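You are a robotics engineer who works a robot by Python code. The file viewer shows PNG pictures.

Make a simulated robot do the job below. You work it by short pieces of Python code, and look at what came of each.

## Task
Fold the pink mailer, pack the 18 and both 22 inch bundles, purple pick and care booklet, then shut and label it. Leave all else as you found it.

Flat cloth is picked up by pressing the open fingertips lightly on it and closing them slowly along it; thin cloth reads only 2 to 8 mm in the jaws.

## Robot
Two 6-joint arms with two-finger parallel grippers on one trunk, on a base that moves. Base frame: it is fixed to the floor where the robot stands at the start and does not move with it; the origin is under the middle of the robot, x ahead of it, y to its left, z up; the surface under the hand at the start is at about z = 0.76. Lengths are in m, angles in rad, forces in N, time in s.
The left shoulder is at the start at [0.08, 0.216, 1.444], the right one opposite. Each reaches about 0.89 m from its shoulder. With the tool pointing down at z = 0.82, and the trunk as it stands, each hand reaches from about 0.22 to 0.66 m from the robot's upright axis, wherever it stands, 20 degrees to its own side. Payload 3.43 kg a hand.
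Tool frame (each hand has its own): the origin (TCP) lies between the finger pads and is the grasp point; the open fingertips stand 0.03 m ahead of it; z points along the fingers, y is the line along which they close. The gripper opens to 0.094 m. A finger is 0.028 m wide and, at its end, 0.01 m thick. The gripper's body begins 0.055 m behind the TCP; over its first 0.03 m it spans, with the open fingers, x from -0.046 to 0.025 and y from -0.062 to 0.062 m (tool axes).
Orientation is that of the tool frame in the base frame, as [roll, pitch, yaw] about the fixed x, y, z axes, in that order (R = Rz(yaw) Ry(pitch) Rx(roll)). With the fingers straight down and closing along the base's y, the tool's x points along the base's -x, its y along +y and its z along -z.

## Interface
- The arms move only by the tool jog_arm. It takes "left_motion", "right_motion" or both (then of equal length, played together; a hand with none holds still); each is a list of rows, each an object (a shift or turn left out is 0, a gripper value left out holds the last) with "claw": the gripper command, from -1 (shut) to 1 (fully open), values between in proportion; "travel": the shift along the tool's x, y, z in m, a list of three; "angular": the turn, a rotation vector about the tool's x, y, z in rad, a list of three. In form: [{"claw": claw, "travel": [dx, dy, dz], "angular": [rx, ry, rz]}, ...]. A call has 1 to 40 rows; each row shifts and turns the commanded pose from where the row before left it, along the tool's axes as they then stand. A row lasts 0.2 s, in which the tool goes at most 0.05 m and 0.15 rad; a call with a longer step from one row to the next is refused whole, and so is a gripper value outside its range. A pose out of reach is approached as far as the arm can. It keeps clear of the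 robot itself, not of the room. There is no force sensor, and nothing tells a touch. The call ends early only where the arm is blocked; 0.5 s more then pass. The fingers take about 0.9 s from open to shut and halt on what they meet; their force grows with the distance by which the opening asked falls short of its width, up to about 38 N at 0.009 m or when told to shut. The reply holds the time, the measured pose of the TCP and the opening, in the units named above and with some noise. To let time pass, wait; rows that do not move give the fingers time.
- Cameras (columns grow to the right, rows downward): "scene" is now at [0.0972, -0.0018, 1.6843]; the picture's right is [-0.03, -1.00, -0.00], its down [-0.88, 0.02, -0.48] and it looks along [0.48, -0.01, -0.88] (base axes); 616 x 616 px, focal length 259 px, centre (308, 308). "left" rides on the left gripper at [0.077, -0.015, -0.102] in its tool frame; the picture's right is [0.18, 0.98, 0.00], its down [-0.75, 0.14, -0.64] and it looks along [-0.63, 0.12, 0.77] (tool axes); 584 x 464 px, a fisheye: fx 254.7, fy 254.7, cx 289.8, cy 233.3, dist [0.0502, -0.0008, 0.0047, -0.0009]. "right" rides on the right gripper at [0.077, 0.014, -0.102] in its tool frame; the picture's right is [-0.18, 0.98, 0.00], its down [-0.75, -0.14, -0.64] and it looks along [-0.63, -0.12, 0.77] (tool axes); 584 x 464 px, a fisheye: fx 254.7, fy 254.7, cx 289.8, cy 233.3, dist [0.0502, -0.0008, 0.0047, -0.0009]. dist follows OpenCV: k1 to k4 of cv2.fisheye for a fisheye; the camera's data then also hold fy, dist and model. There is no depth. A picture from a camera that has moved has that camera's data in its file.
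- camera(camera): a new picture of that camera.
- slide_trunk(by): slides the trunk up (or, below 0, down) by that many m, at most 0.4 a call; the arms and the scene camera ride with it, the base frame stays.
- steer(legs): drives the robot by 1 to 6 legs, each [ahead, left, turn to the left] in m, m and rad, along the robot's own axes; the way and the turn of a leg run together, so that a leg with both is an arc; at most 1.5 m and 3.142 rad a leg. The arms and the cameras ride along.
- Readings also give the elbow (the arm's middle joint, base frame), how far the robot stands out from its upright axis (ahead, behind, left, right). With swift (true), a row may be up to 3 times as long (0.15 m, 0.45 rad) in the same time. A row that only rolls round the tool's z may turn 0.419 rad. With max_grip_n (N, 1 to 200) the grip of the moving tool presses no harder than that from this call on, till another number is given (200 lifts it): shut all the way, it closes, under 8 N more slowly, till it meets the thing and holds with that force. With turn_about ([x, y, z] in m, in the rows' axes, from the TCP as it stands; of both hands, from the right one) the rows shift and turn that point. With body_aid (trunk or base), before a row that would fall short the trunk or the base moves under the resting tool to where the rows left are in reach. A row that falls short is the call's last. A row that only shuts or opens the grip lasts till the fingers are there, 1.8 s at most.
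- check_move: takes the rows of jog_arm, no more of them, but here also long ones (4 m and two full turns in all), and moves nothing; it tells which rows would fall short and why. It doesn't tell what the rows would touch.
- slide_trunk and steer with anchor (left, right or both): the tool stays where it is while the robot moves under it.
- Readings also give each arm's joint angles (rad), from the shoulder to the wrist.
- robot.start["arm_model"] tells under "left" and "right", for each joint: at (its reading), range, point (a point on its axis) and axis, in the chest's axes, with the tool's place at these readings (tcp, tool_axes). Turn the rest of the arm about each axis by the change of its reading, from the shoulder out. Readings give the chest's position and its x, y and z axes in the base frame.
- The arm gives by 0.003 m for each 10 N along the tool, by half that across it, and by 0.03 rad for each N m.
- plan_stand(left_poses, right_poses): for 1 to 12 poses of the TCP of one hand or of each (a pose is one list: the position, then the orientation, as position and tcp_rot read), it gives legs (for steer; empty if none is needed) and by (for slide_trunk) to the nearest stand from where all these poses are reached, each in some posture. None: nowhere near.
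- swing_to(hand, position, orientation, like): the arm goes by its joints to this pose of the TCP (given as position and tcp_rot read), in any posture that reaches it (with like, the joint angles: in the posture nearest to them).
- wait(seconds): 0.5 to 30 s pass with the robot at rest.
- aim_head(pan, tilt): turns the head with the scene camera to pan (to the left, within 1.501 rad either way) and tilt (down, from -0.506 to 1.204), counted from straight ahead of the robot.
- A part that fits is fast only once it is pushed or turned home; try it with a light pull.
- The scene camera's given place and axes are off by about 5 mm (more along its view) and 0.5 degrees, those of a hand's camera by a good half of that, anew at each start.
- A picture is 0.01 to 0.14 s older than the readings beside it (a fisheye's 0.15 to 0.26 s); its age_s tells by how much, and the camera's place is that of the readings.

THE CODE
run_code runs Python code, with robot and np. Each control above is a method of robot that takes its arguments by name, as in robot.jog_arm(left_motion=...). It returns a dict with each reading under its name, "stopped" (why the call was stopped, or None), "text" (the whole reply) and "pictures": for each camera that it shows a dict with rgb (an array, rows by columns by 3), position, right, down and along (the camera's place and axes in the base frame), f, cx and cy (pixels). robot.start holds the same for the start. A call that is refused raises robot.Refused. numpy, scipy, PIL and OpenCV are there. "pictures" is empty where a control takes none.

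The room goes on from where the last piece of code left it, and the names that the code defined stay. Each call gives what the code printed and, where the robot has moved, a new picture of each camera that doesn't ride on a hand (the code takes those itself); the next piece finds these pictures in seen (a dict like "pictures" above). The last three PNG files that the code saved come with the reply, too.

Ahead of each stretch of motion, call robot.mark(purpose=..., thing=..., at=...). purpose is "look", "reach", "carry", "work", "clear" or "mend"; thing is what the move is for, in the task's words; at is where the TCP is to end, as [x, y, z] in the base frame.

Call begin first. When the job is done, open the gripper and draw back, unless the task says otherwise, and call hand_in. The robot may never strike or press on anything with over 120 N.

Request:
begin()

```text
The code runs in /workdir/runs/start0.
time_s: 0.0
left_position: [0.6444, 0.1, 0.9926]
left_tcp_rot: [-3.141, 0.0, -3.141]
left_width: 0.0941
left_joint angles: [-0.204, 0.679, 0.0, 1.051, 0.0, -1.73, 0.204]
left_elbow: [0.3292, 0.1646, 1.189]
right_position: [0.5386, -0.3544, 0.8838]
right_tcp_rot: [3.141, 0.0, 3.141]
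right_width: 0.094
right_joint angles: [0.293, 0.353, 0.0, 1.251, 0.0, -1.606, -0.293]
right_elbow: [0.2327, -0.2623, 1.1185]
trunk travel left (down, up): [-0.775, 0.065]
robot x, y, heading: [0.0009, -0.0016, 0.001]
stands out: [0.69, 0.332, 0.304, 0.416]
chest position: [0.0021, 0.0002, 1.4431]
chest axes: [[1.0, 0.0, -0.0003], [0.0, 1.0, 0.0001], [0.0003, -0.0001, 1.0]]
head pan, tilt: [-0.026, 1.072]
at 0 s; pictures: scene
```

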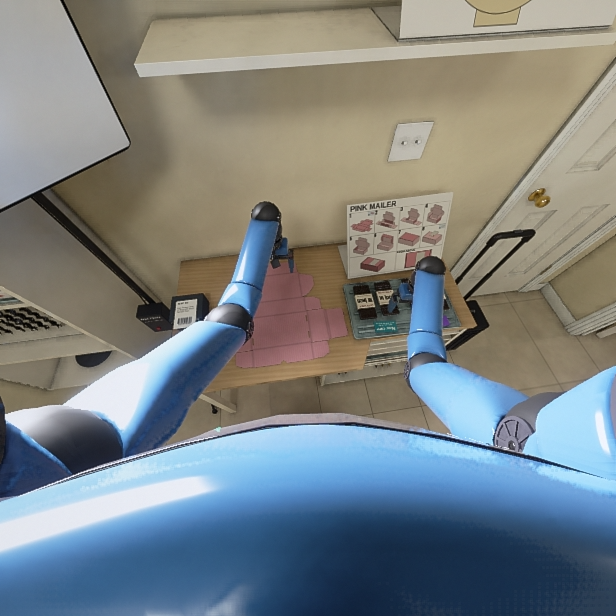

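```python
from PIL import Image
import cv2, json
print({k:(v if k not in('pictures','text') else None) for k,v in robot.start.items()})
def save(p,name,scale=1,crop=None):
    im=Image.fromarray(np.asarray(p['rgb']).astype(np.uint8))
    if crop: im=im.crop(crop)
    if scale!=1: im=im.resize((int(im.width*scale),int(im.height*scale)),Image.LANCZOS)
    im.save(name)
P={}
for c in ['scene','left','right']:
    r=robot.camera(camera=c); P[c]=r['pictures'][c]
    print({k:v for k,v in P[c].items() if k!='rgb'})
save(P['scene'],'s.png',3.5,(130,180,490,420))
save(P['left'],'l.png',2)
save(P['right'],'r.png',2)
```

```text
{'stopped': None, 'text': None, 'time_s': 0.0, 'left_position': [0.6444, 0.1, 0.9926], 'left_tcp_rot': [-3.141, 0.0, -3.141], 'left_width': 0.0941, 'left_joint angles': [-0.204, 0.679, 0.0, 1.051, 0.0, -1.73, 0.204], 'left_elbow': [0.3292, 0.1646, 1.189], 'right_position': [0.5386, -0.3544, 0.8838], 'right_tcp_rot': [3.141, 0.0, 3.141], 'right_width': 0.094, 'right_joint angles': [0.293, 0.353, 0.0, 1.251, 0.0, -1.606, -0.293], 'right_elbow': [0.2327, -0.2623, 1.1185], 'trunk travel left (down, up)': [-0.775, 0.065], 'robot x, y, heading': [0.0009, -0.0016, 0.001], 'stands out': [0.69, 0.332, 0.304, 0.416], 'chest position': [0.0021, 0.0002, 1.4431], 'chest axes': [[1.0, 0.0, -0.0003], [0.0, 1.0, 0.0001], [0.0003, -0.0001, 1.0]], 'head pan, tilt': [-0.026, 1.072], 'pictures': None, 'arm_model': {'left': {'at': [-0.20351, 0.67841, 0.0, 1.05104, 0.0, -1.72945, 0.20385], 'range': [[-1.8675, 1.8675], [-1.15192, 2.16421], [0.0, 0.0], [0.03491, 2.56563], [-2.86234, 2.86234], [-2.00713, 2.00713], [-3.00197, 3.00197]], 'point': [[0.0796, 0.2157, 0.1021], [0.0796, 0.2157, 0.0002], [0.1464, 0.2019, -0.0844], [0.3306, 0.1639, -0.2587], [0.4346, 0.1425, -0.2791], [0.6435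, 0.0994, -0.245], [0.6435, 0.0994, -0.315]], 'axis': [[-0.0003, 0.0001, 1.0], [-0.202, -0.9794, 0.0], [0.0, 0.0, 0.0], [-0.202, -0.9794, 0.0], [-0.967, 0.1995, -0.1582], [-0.2021, -0.9794, 0.0], [-0.0002, 0.0001, 1.0]], 'slides': [False, False, False, False, False, False, False], 'tcp': [0.6435, 0.0994, -0.45], 'tool_axes': [[-1.0, -0.0003, -0.0002], [-0.0003, 1.0, -0.0001], [0.0002, -0.0001, -1.0]]}, 'right': {'at': [0.29322, 0.35291, 0.0, 1.25227, 0.0, -1.60518, -0.29322], 'range': [[-1.8675, 1.8675], [-1.15192, 2.16421], [0.0, 0.0], [0.03491, 2.56563], [-2.86234, 2.86234], [-2.00713, 2.00713], [-3.00197, 3.00197]], 'point': [[0.0796, -0.2155, 0.1021], [0.0796, -0.2155, 0.0002], [0.1156, -0.2264, -0.1018], [0.2329, -0.2618, -0.327], [0.3313, -0.2915, -0.3605], [0.5379, -0.3539, -0.353], [0.5379, -0.3539, -0.423]], 'axis': [[0.0003, -0.0001, -1.0], [-0.289, -0.9573, 0.0], [0.0, 0.0, 0.0], [-0.289, -0.9573, 0.0], [0.9568, -0.2888, 0.0346], [-0.289, -0.9573, 0.0001], [0.0003, -0.0001, -1.0]], 'slides': [False, False, False, False, False, False, False], 'tcp': [0.538, -0.3539, -0.558], 'tool_axes': [[-1.0, -0.0001, -0.0003], [-0.0001, 1.0, -0.0001], [0.0003, -0.0001, -1.0]]}}}
{'position': array([ 0.0972, -0.0018,  1.6843]), 'right': array([-2.530e-02, -9.997e-01, -1.000e-04]), 'down': array([-0.8781,  0.0223, -0.478 ]), 'along': array([ 0.4779, -0.0121, -0.8784]), 'f': 258.9, 'cx': 308.0, 'cy': 308.0, 'age_s': 0.131}
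{'position': array([0.5659, 0.0847, 1.094 ]), 'right': array([-0.1833,  0.983 ,  0.0011]), 'down': array([0.7544, 0.1399, 0.6414]), 'along': array([ 0.6303,  0.1184, -0.7672]), 'f': 254.7, 'cx': 289.8, 'cy': 233.3, 'fy': 254.7, 'dist': array([ 0.0502, -0.0008,  0.0047, -0.0009]), 'model': 'fisheye', 'age_s': 0.199}
{'position': array([ 0.4611, -0.3382,  0.9861]), 'right': array([1.848e-01, 9.827e-01, 8.000e-04]), 'down': array([ 0.754 , -0.1424,  0.6413]), 'along': array([ 0.6303, -0.1179, -0.7674]), 'f': 254.7, 'cx': 289.8, 'cy': 233.3, 'fy': 254.7, 'dist': array([ 0.0502, -0.0008,  0.0047, -0.0009]), 'model': 'fisheye', 'age_s': 0.205}
at 0 s; pictures: s.png, l.png, r.png
```

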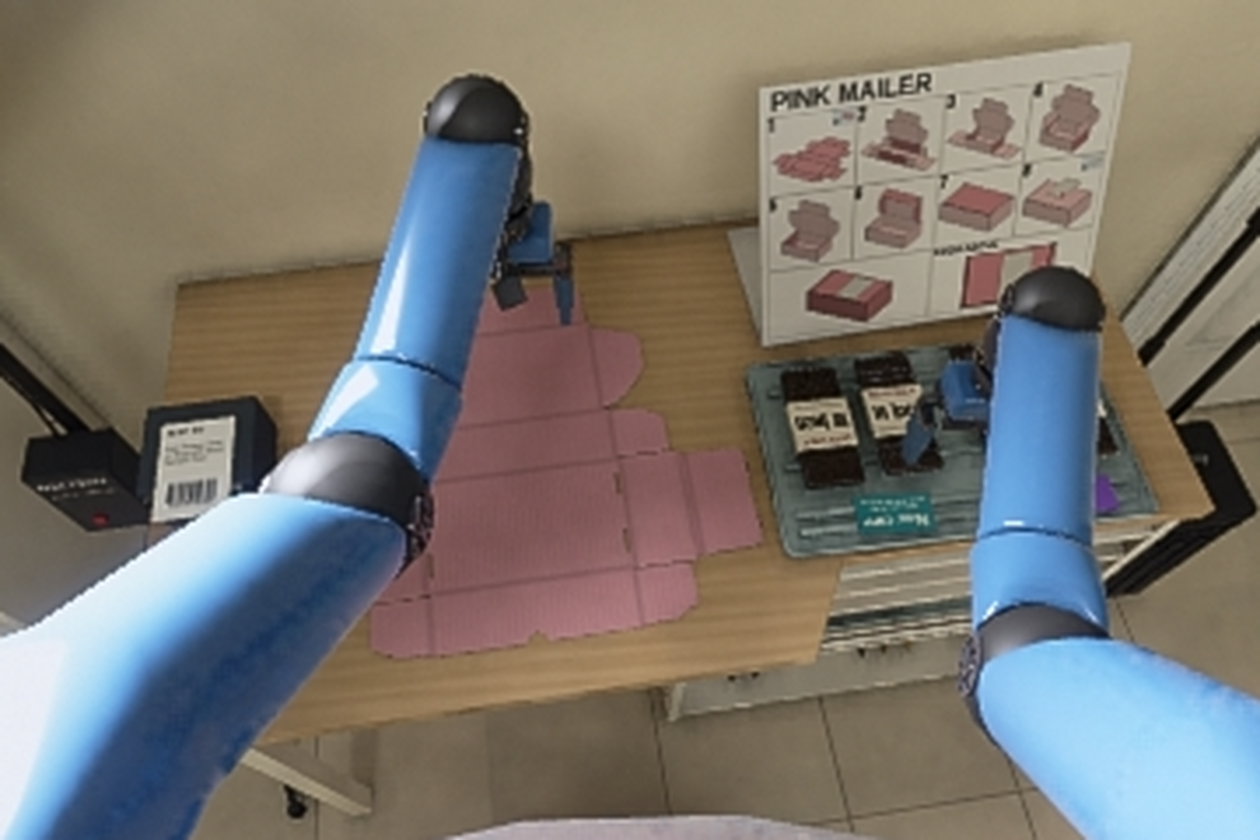

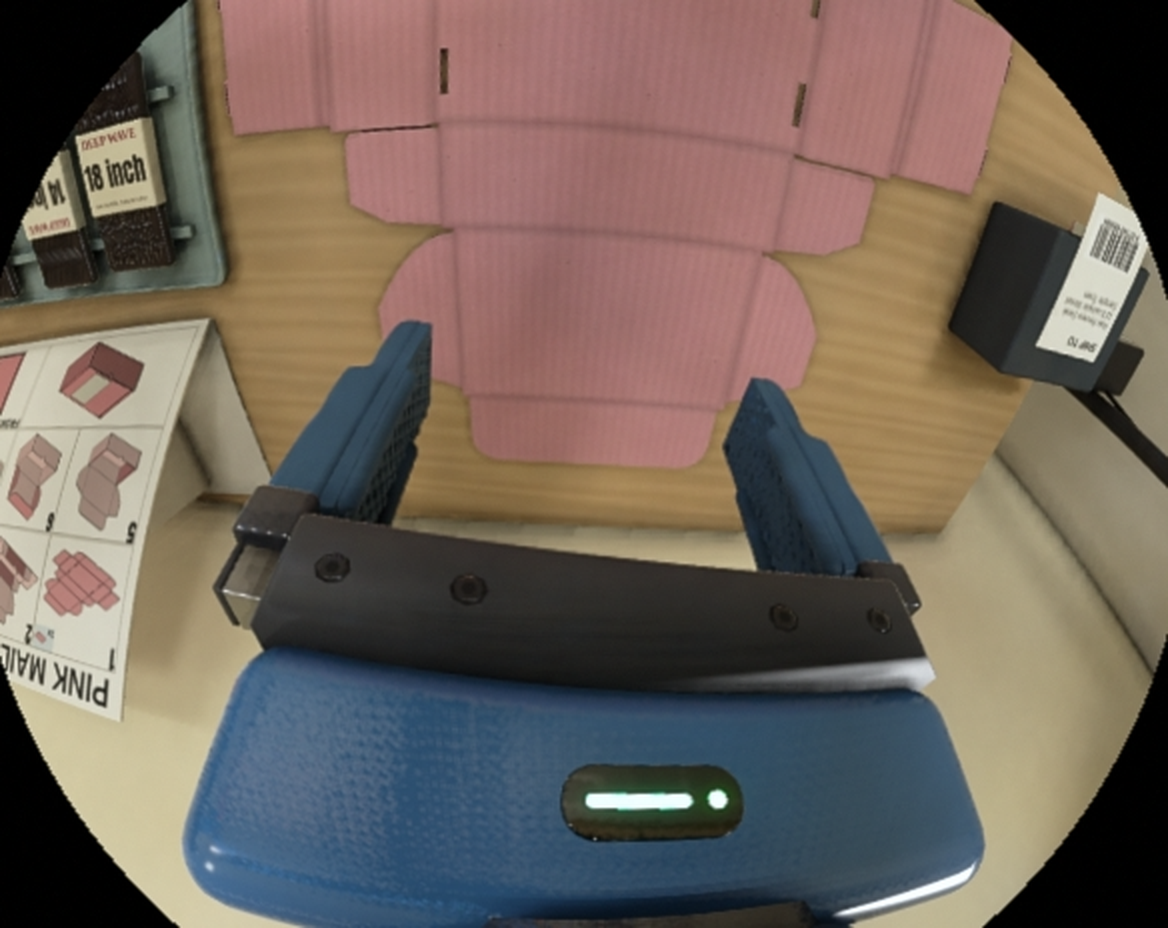

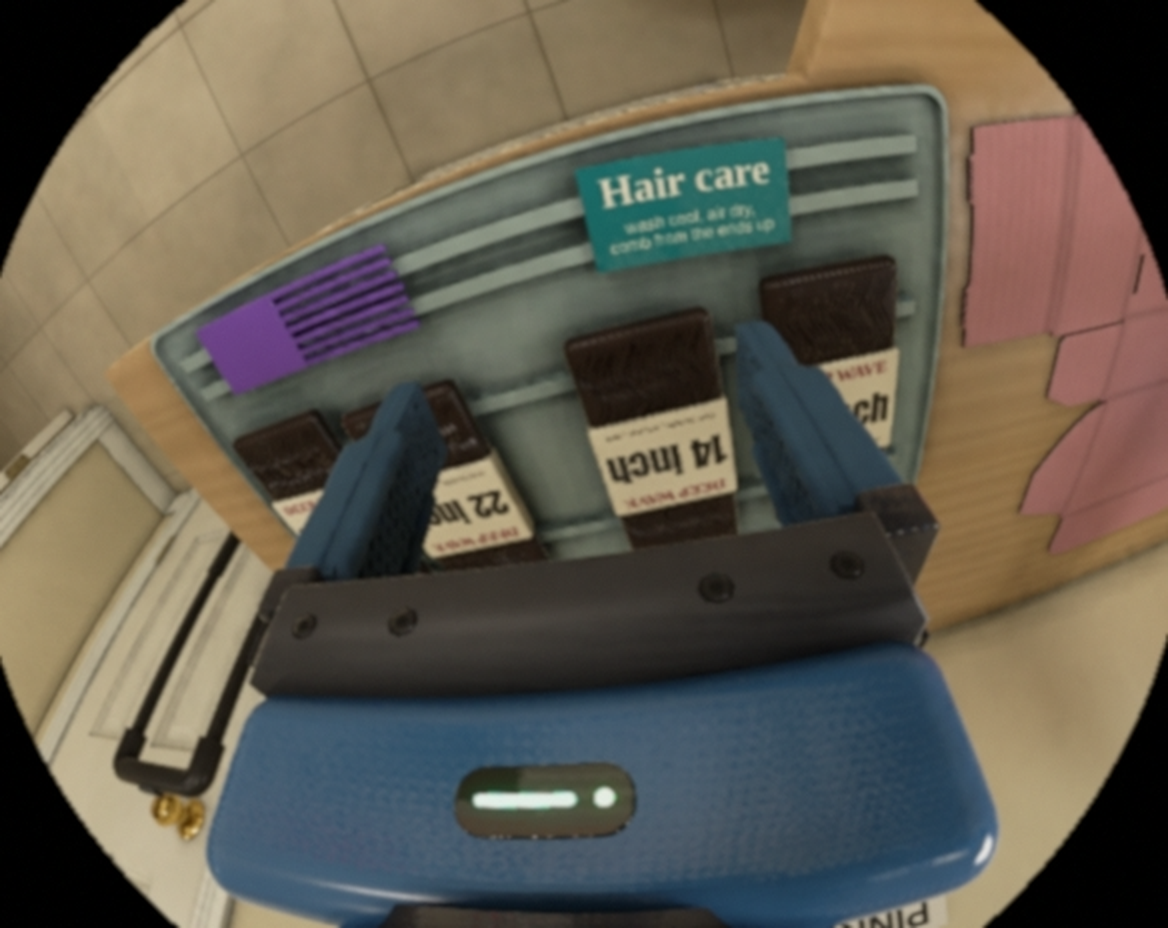

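```python
from scipy.spatial.transform import Rotation as Rot
def proj(p,X):
    X=np.asarray(X,float); d=X-np.asarray(p['position'])
    x=d@np.asarray(p['right']); y=d@np.asarray(p['down']); z=d@np.asarray(p['along'])
    if p.get('model')=='fisheye':
        r=np.hypot(x,y); th=np.arctan2(r,z); k=p['dist']
        td=th*(1+k[0]*th**2+k[1]*th**4+k[2]*th**6+k[3]*th**8)
        s=td/np.maximum(r,1e-9)
        return np.stack([p['cx']+p['f']*x*s,p['cy']+p['fy']*y*s],-1)
    z=np.where(z>1e-6,z,1e-6)
    return np.stack([p['cx']+p['f']*x/z,p['cy']+p['f']*y/z],-1)
def ray(p,u,v):
    a=(u-p['cx'])/p['f']; b=(v-p['cy'])/p.get('fy',p['f'])
    if p.get('model')=='fisheye':
        td=np.hypot(a,b); th=td; k=p['dist']
        for i in range(20):
            th=td/(1+k[0]*th**2+k[1]*th**4+k[2]*th**6+k[3]*th**8)
        s=np.sin(th)/max(td,1e-9); d=np.array([a*s,b*s,np.cos(th)])
    else:
        d=np.array([a,b,1.]); d/=np.linalg.norm(d)
    return d[0]*np.asarray(p['right'])+d[1]*np.asarray(p['down'])+d[2]*np.asarray(p['along'])
def onz(p,u,v,z):
    d=ray(p,u,v); o=np.asarray(p['position']); return o+d*(z-o[2])/d[2]
def tri(obs):
    A=np.zeros((3,3));b=np.zeros(3)
    for p,u,v in obs:
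        d=ray(p,u,v); M=np.eye(3)-np.outer(d,d); A+=M; b+=M@np.asarray(p['position'])
    X=np.linalg.solve(A,b)
    return X,[np.round(proj(p,X)-[u,v],1) for p,u,v in obs]
def ortho(p,z,x0,x1,y0,y1,res=0.0005,grid=0.05,name=None):
    # picture: up = +x, left = +y
    xs=np.arange(x1,x0,-res); ys=np.arange(y1,y0,-res)
    X,Y=np.meshgrid(xs,ys,indexing='ij')
    uv=proj(p,np.stack([X,Y,np.full_like(X,z)],-1)).astype(np.float32)
    im=cv2.remap(np.asarray(p['rgb']).astype(np.uint8),uv[...,0],uv[...,1],cv2.INTER_CUBIC)
    im=np.ascontiguousarray(im)
    if grid:
        ov=im.copy()
        for x in np.arange(np.ceil(x0/grid)*grid,x1,grid):
            r=int(round((x1-x)/res)); cv2.line(ov,(0,r),(im.shape[1],r),(0,255,255),1)
        for y in np.arange(np.ceil(y0/grid)*grid,y1,grid):
            c=int(round((y1-y)/res)); cv2.line(ov,(c,0),(c,im.shape[0]),(0,255,255),1)
        im=cv2.addWeighted(ov,0.35,im,0.65,0)
        for x in np.arange(np.ceil(x0/grid)*grid,x1,grid):
            r=int(round((x1-x)/res)); cv2.putText(im,'%.2f'%x,(2,r-2),0,0.45,(255,255,0),1)
        for y in np.arange(np.ceil(y0/grid)*grid,y1,grid):
            c=int(round((y1-y)/res)); cv2.putText(im,'%.2f'%y,(c+2,12),0,0.45,(255,255,0),1)
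    if name: Image.fromarray(im).save(name)
    return im
def avgpic(c,n=6):
    ps=[robot.camera(camera=c)['pictures'][c] for i in range(n)]
    p=dict(ps[-1]); p['rgb']=np.mean([np.asarray(q['rgb']).astype(float) for q in ps],0)
    for k in ['position','right','down','along']: p[k]=np.mean([q[k] for q in ps],0)
    return p
S0=avgpic('scene',10); L0=avgpic('left'); R0=avgpic('right')
save(S0,'poster.png',10,(338,185,462,290))
ortho(S0,0.76,0.25,0.9,-0.6,0.6,0.0008,name='o1.png')
ortho(L0,0.76,0.25,0.9,-0.3,0.6,0.0007,name='o2.png')
print(robot.camera(camera='scene')['text'])
```

```text
taken
at 0 s; pictures: poster.png, o1.png, o2.png
```

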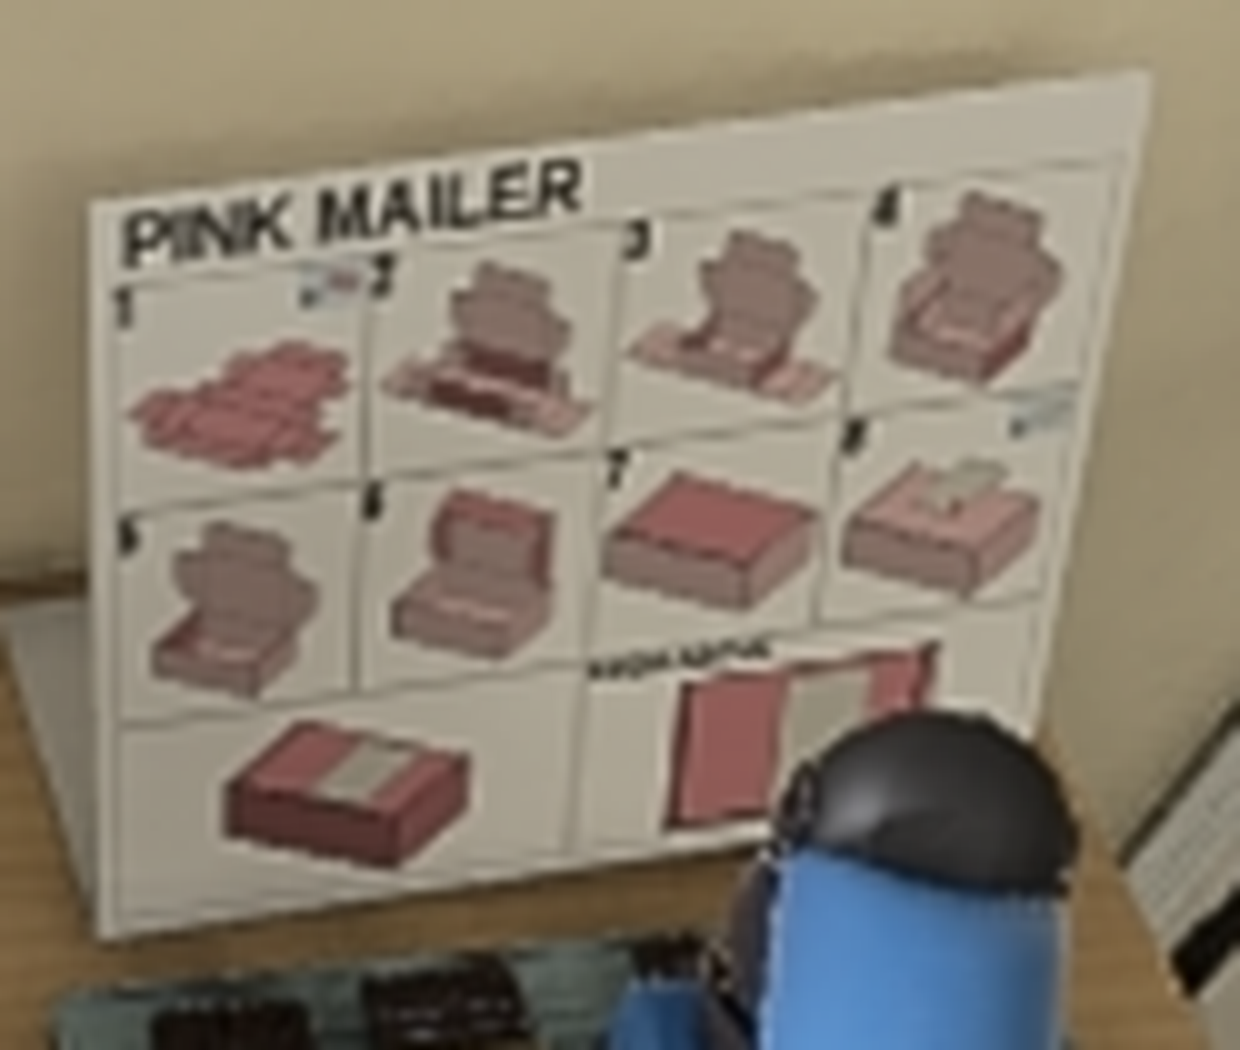

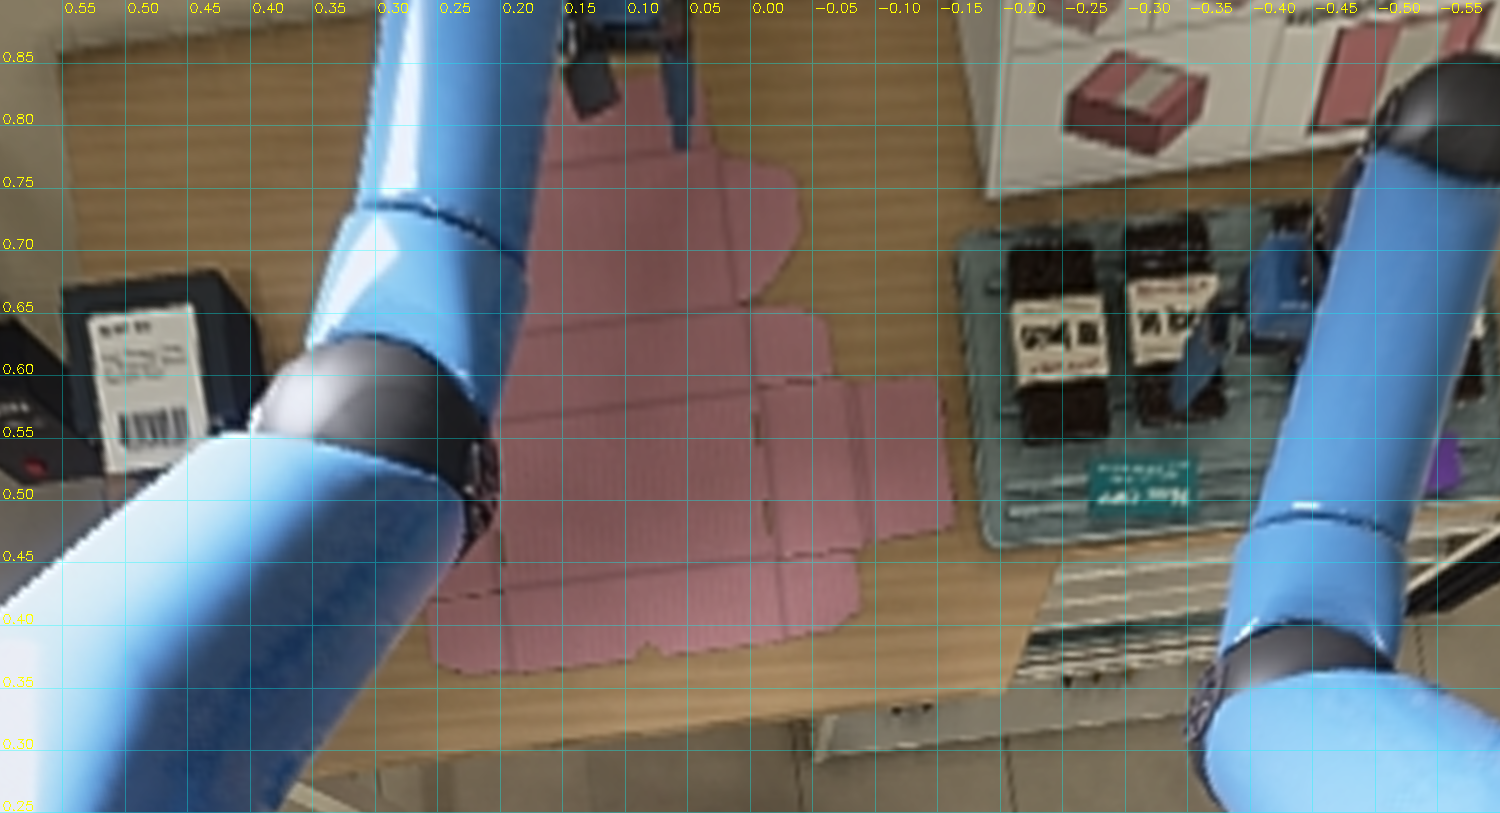

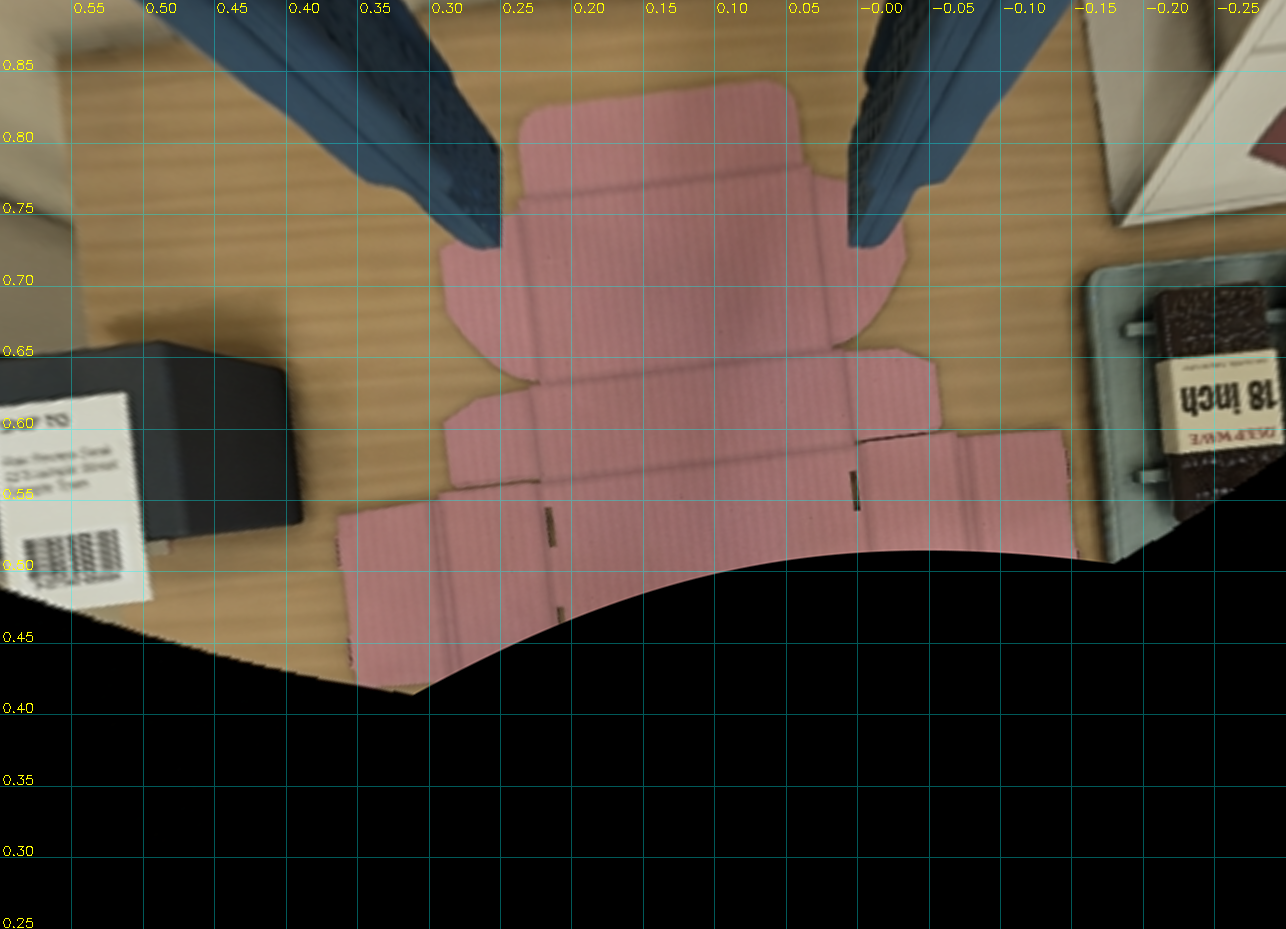

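```python
save(L0,'l1.png',4,(90,0,330,250))
save(L0,'l2.png',4,(330,0,584,250))
save(R0,'r1.png',4,(380,0,584,310))
```

```text
at 0 s; pictures: l1.png, l2.png, r1.png
```

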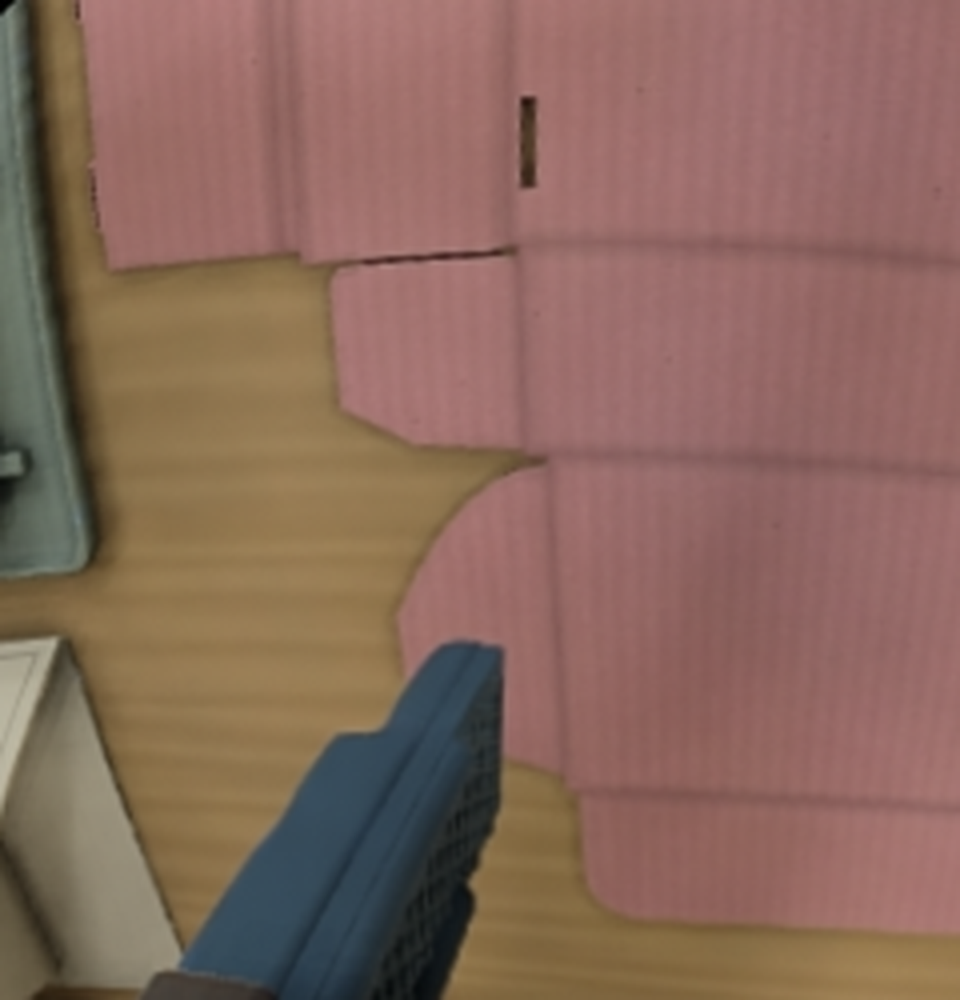

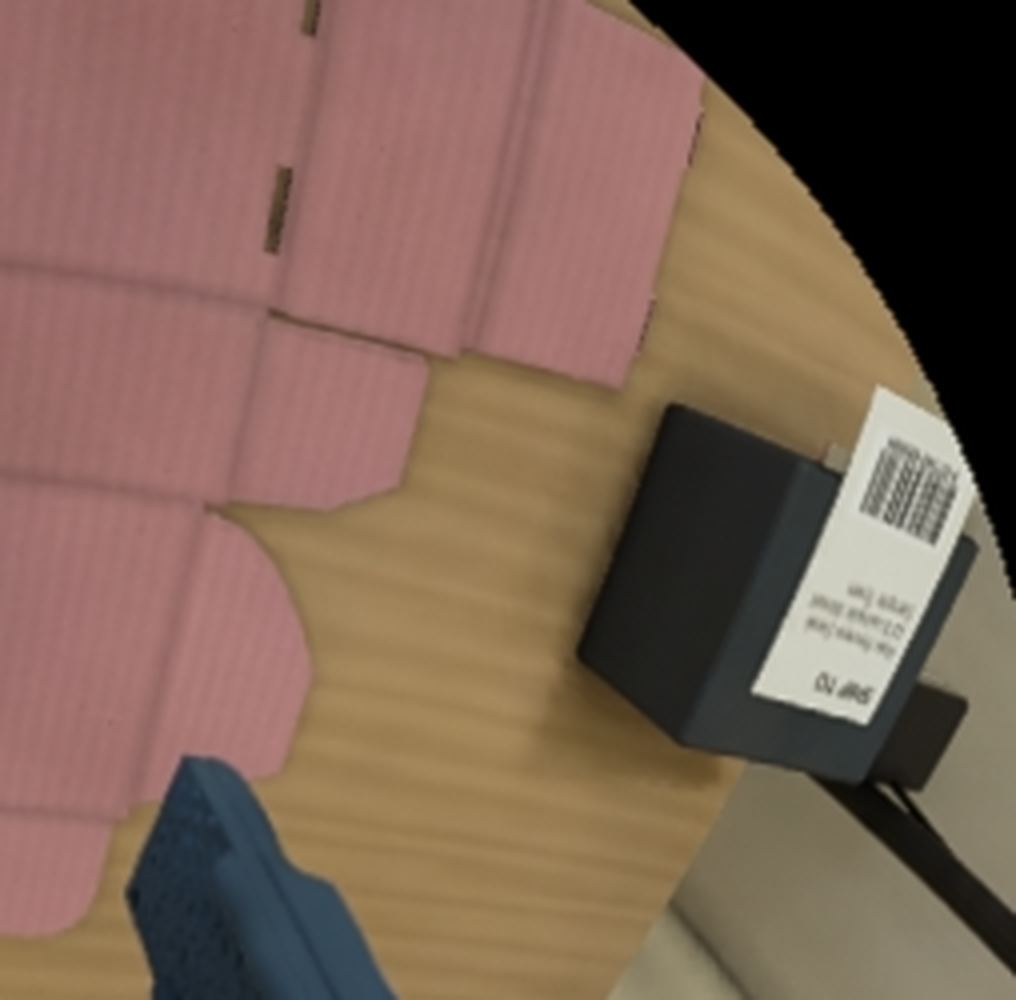

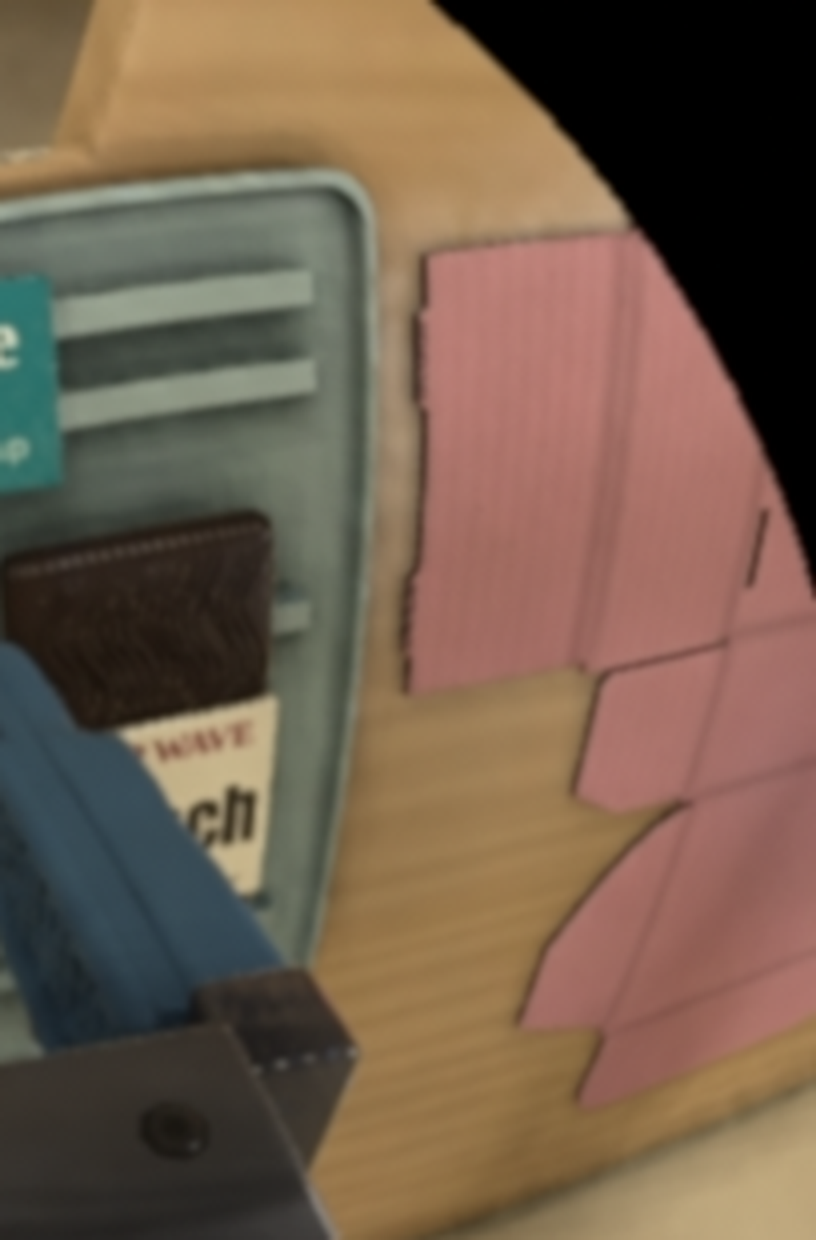

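```python
pts={'A inner far corner':((117.5,67.5),(483,173.3)),'B ear':((173.3,67),(530.8,169.5)),'C base corner':((218.8,62.5),(562,160.3)),'D wing':((189.5,153.8),(517,236.3)),'E':((223,114),(552.5,200.8)),'slot1':((222,24.5),(571.5,127.5)),'slot2':((222,46.8),(567.5,146.8)),'ear2':((175.3,102),(524.5,198.5)),'step':((165,65.5),(526,167.5))}
for k,(a,b) in pts.items():
    X,e=tri([(L0,*a),(R0,*b)]); print(k,np.round(X,4),e)
ortho(R0,0.76,0.3,0.85,-0.75,0.1,0.0006,name='o3.png')
ortho(S0,0.76,0.3,0.7,-0.25,0.35,0.0004,name='o4.png')
```

```text
A inner far corner [ 0.6    -0.1403  0.7606] [array([ 0.1, -0.2]), array([-0.1,  0.2])]
B ear [ 0.6005 -0.0579  0.7591] [array([-0.2,  0.5]), array([ 0.2, -0.6])]
C base corner [0.5905 0.002  0.7598] [array([ 0. , -0.1]), array([-0.,  0.])]
D wing [ 0.7192 -0.0324  0.7595] [array([ 0.4, -0.8]), array([-0.2,  0.7])]
E [0.656  0.0137 0.7617] [array([ 0.1, -0.2]), array([-0.1,  0.1])]
slot1 [5.439e-01 7.000e-04 7.599e-01] [array([-0. ,  0.1]), array([ 0. , -0.2])]
slot2 [0.5707 0.004  0.7602] [array([ 0. , -0.1]), array([-0.1,  0. ])]
ear2 [ 0.6454 -0.0529  0.7609] [array([ 0.2, -0.4]), array([-0.1,  0.4])]
step [ 0.5979 -0.069   0.7595] [array([ 0.1, -0.2]), array([-0.1,  0.2])]
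at 0 s; pictures: o3.png, o4.png
```

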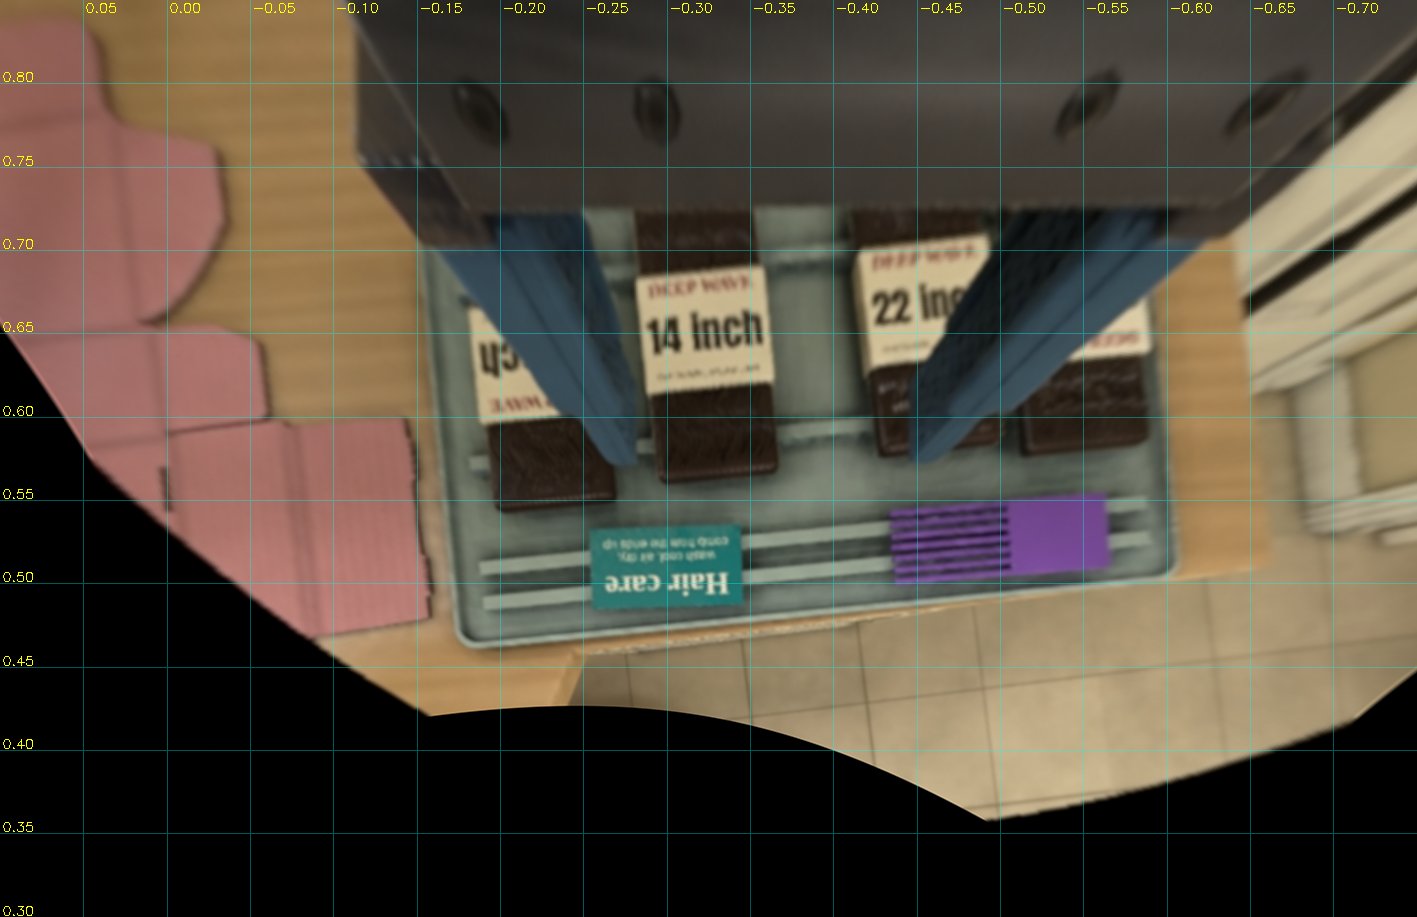

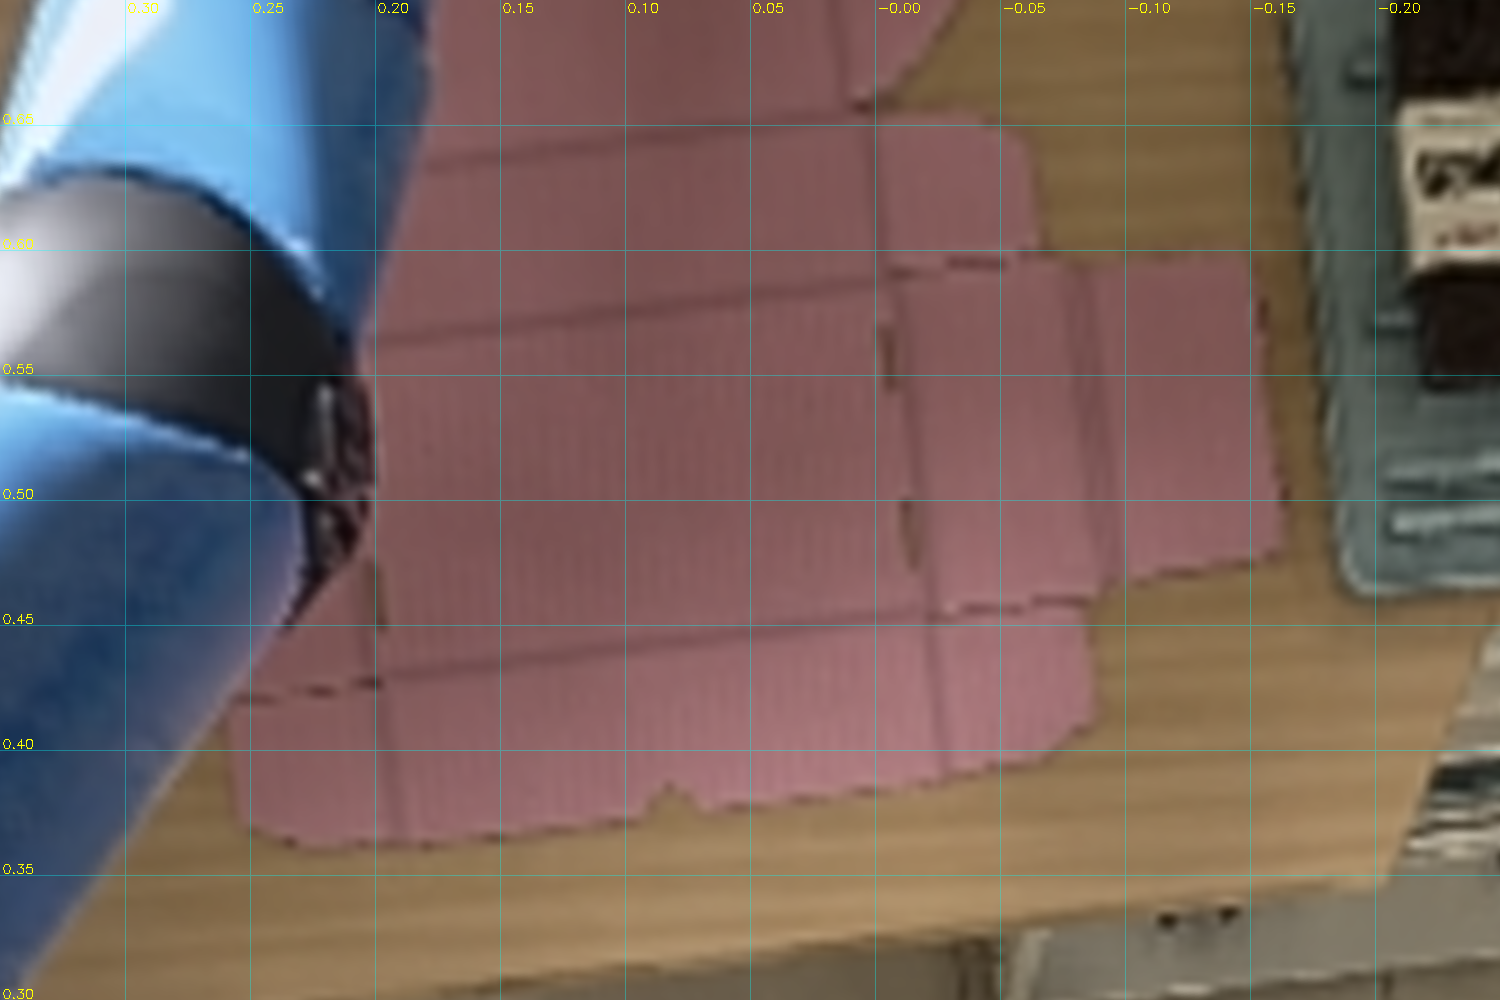

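```python
def plane_view(p,o,ex,ey,w,h,res,name=None,grid=None):
    # o = top-left corner, ex to the right, ey downward
    a=(np.arange(int(w/res))+.5)*res; b=(np.arange(int(h/res))+.5)*res
    A,B=np.meshgrid(a,b)
    X=np.asarray(o)+A[...,None]*np.asarray(ex)+B[...,None]*np.asarray(ey)
    uv=(proj(p,X)-0.5).astype(np.float32)
    im=np.ascontiguousarray(cv2.remap(np.clip(np.asarray(p['rgb']),0,255).astype(np.uint8),uv[...,0],uv[...,1],cv2.INTER_CUBIC))
    if grid:
        ov=im.copy()
        for x in np.arange(0,w,grid): cv2.line(ov,(int(round(x/res)),0),(int(round(x/res)),im.shape[0]),(255,255,0),1)
        for y in np.arange(0,h,grid): cv2.line(ov,(0,int(round(y/res))),(im.shape[1],int(round(y/res))),(255,255,0),1)
        im=cv2.addWeighted(ov,0.3,im,0.7,0)
    if name: Image.fromarray(im).save(name)
    return im
tcp=np.array([0.6444,0.1,0.9926])
Lb=dict(L0); Lb['rgb']=255*(L0['rgb']/255)**0.6
a=plane_view(Lb,tcp+[-0.04,-0.047,0.05],[1,0,0],[0,0,-1],0.08,0.1,0.00012,grid=0.01)
b=plane_view(Lb,tcp+[-0.04,0.047,0.05],[1,0,0],[0,0,-1],0.08,0.1,0.00012,grid=0.01)
Image.fromarray(np.hstack([a,b])).save('f.png')
save(Lb,'f2.png',4,(100,140,480,320))
im=Image.fromarray(L0['rgb'].astype(np.uint8)).crop((0,150,150,370)).rotate(180).resize((900,1320),Image.LANCZOS); im.save('p2.png')
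```

```text
at 0 s; pictures: f.png, f2.png, p2.png
```

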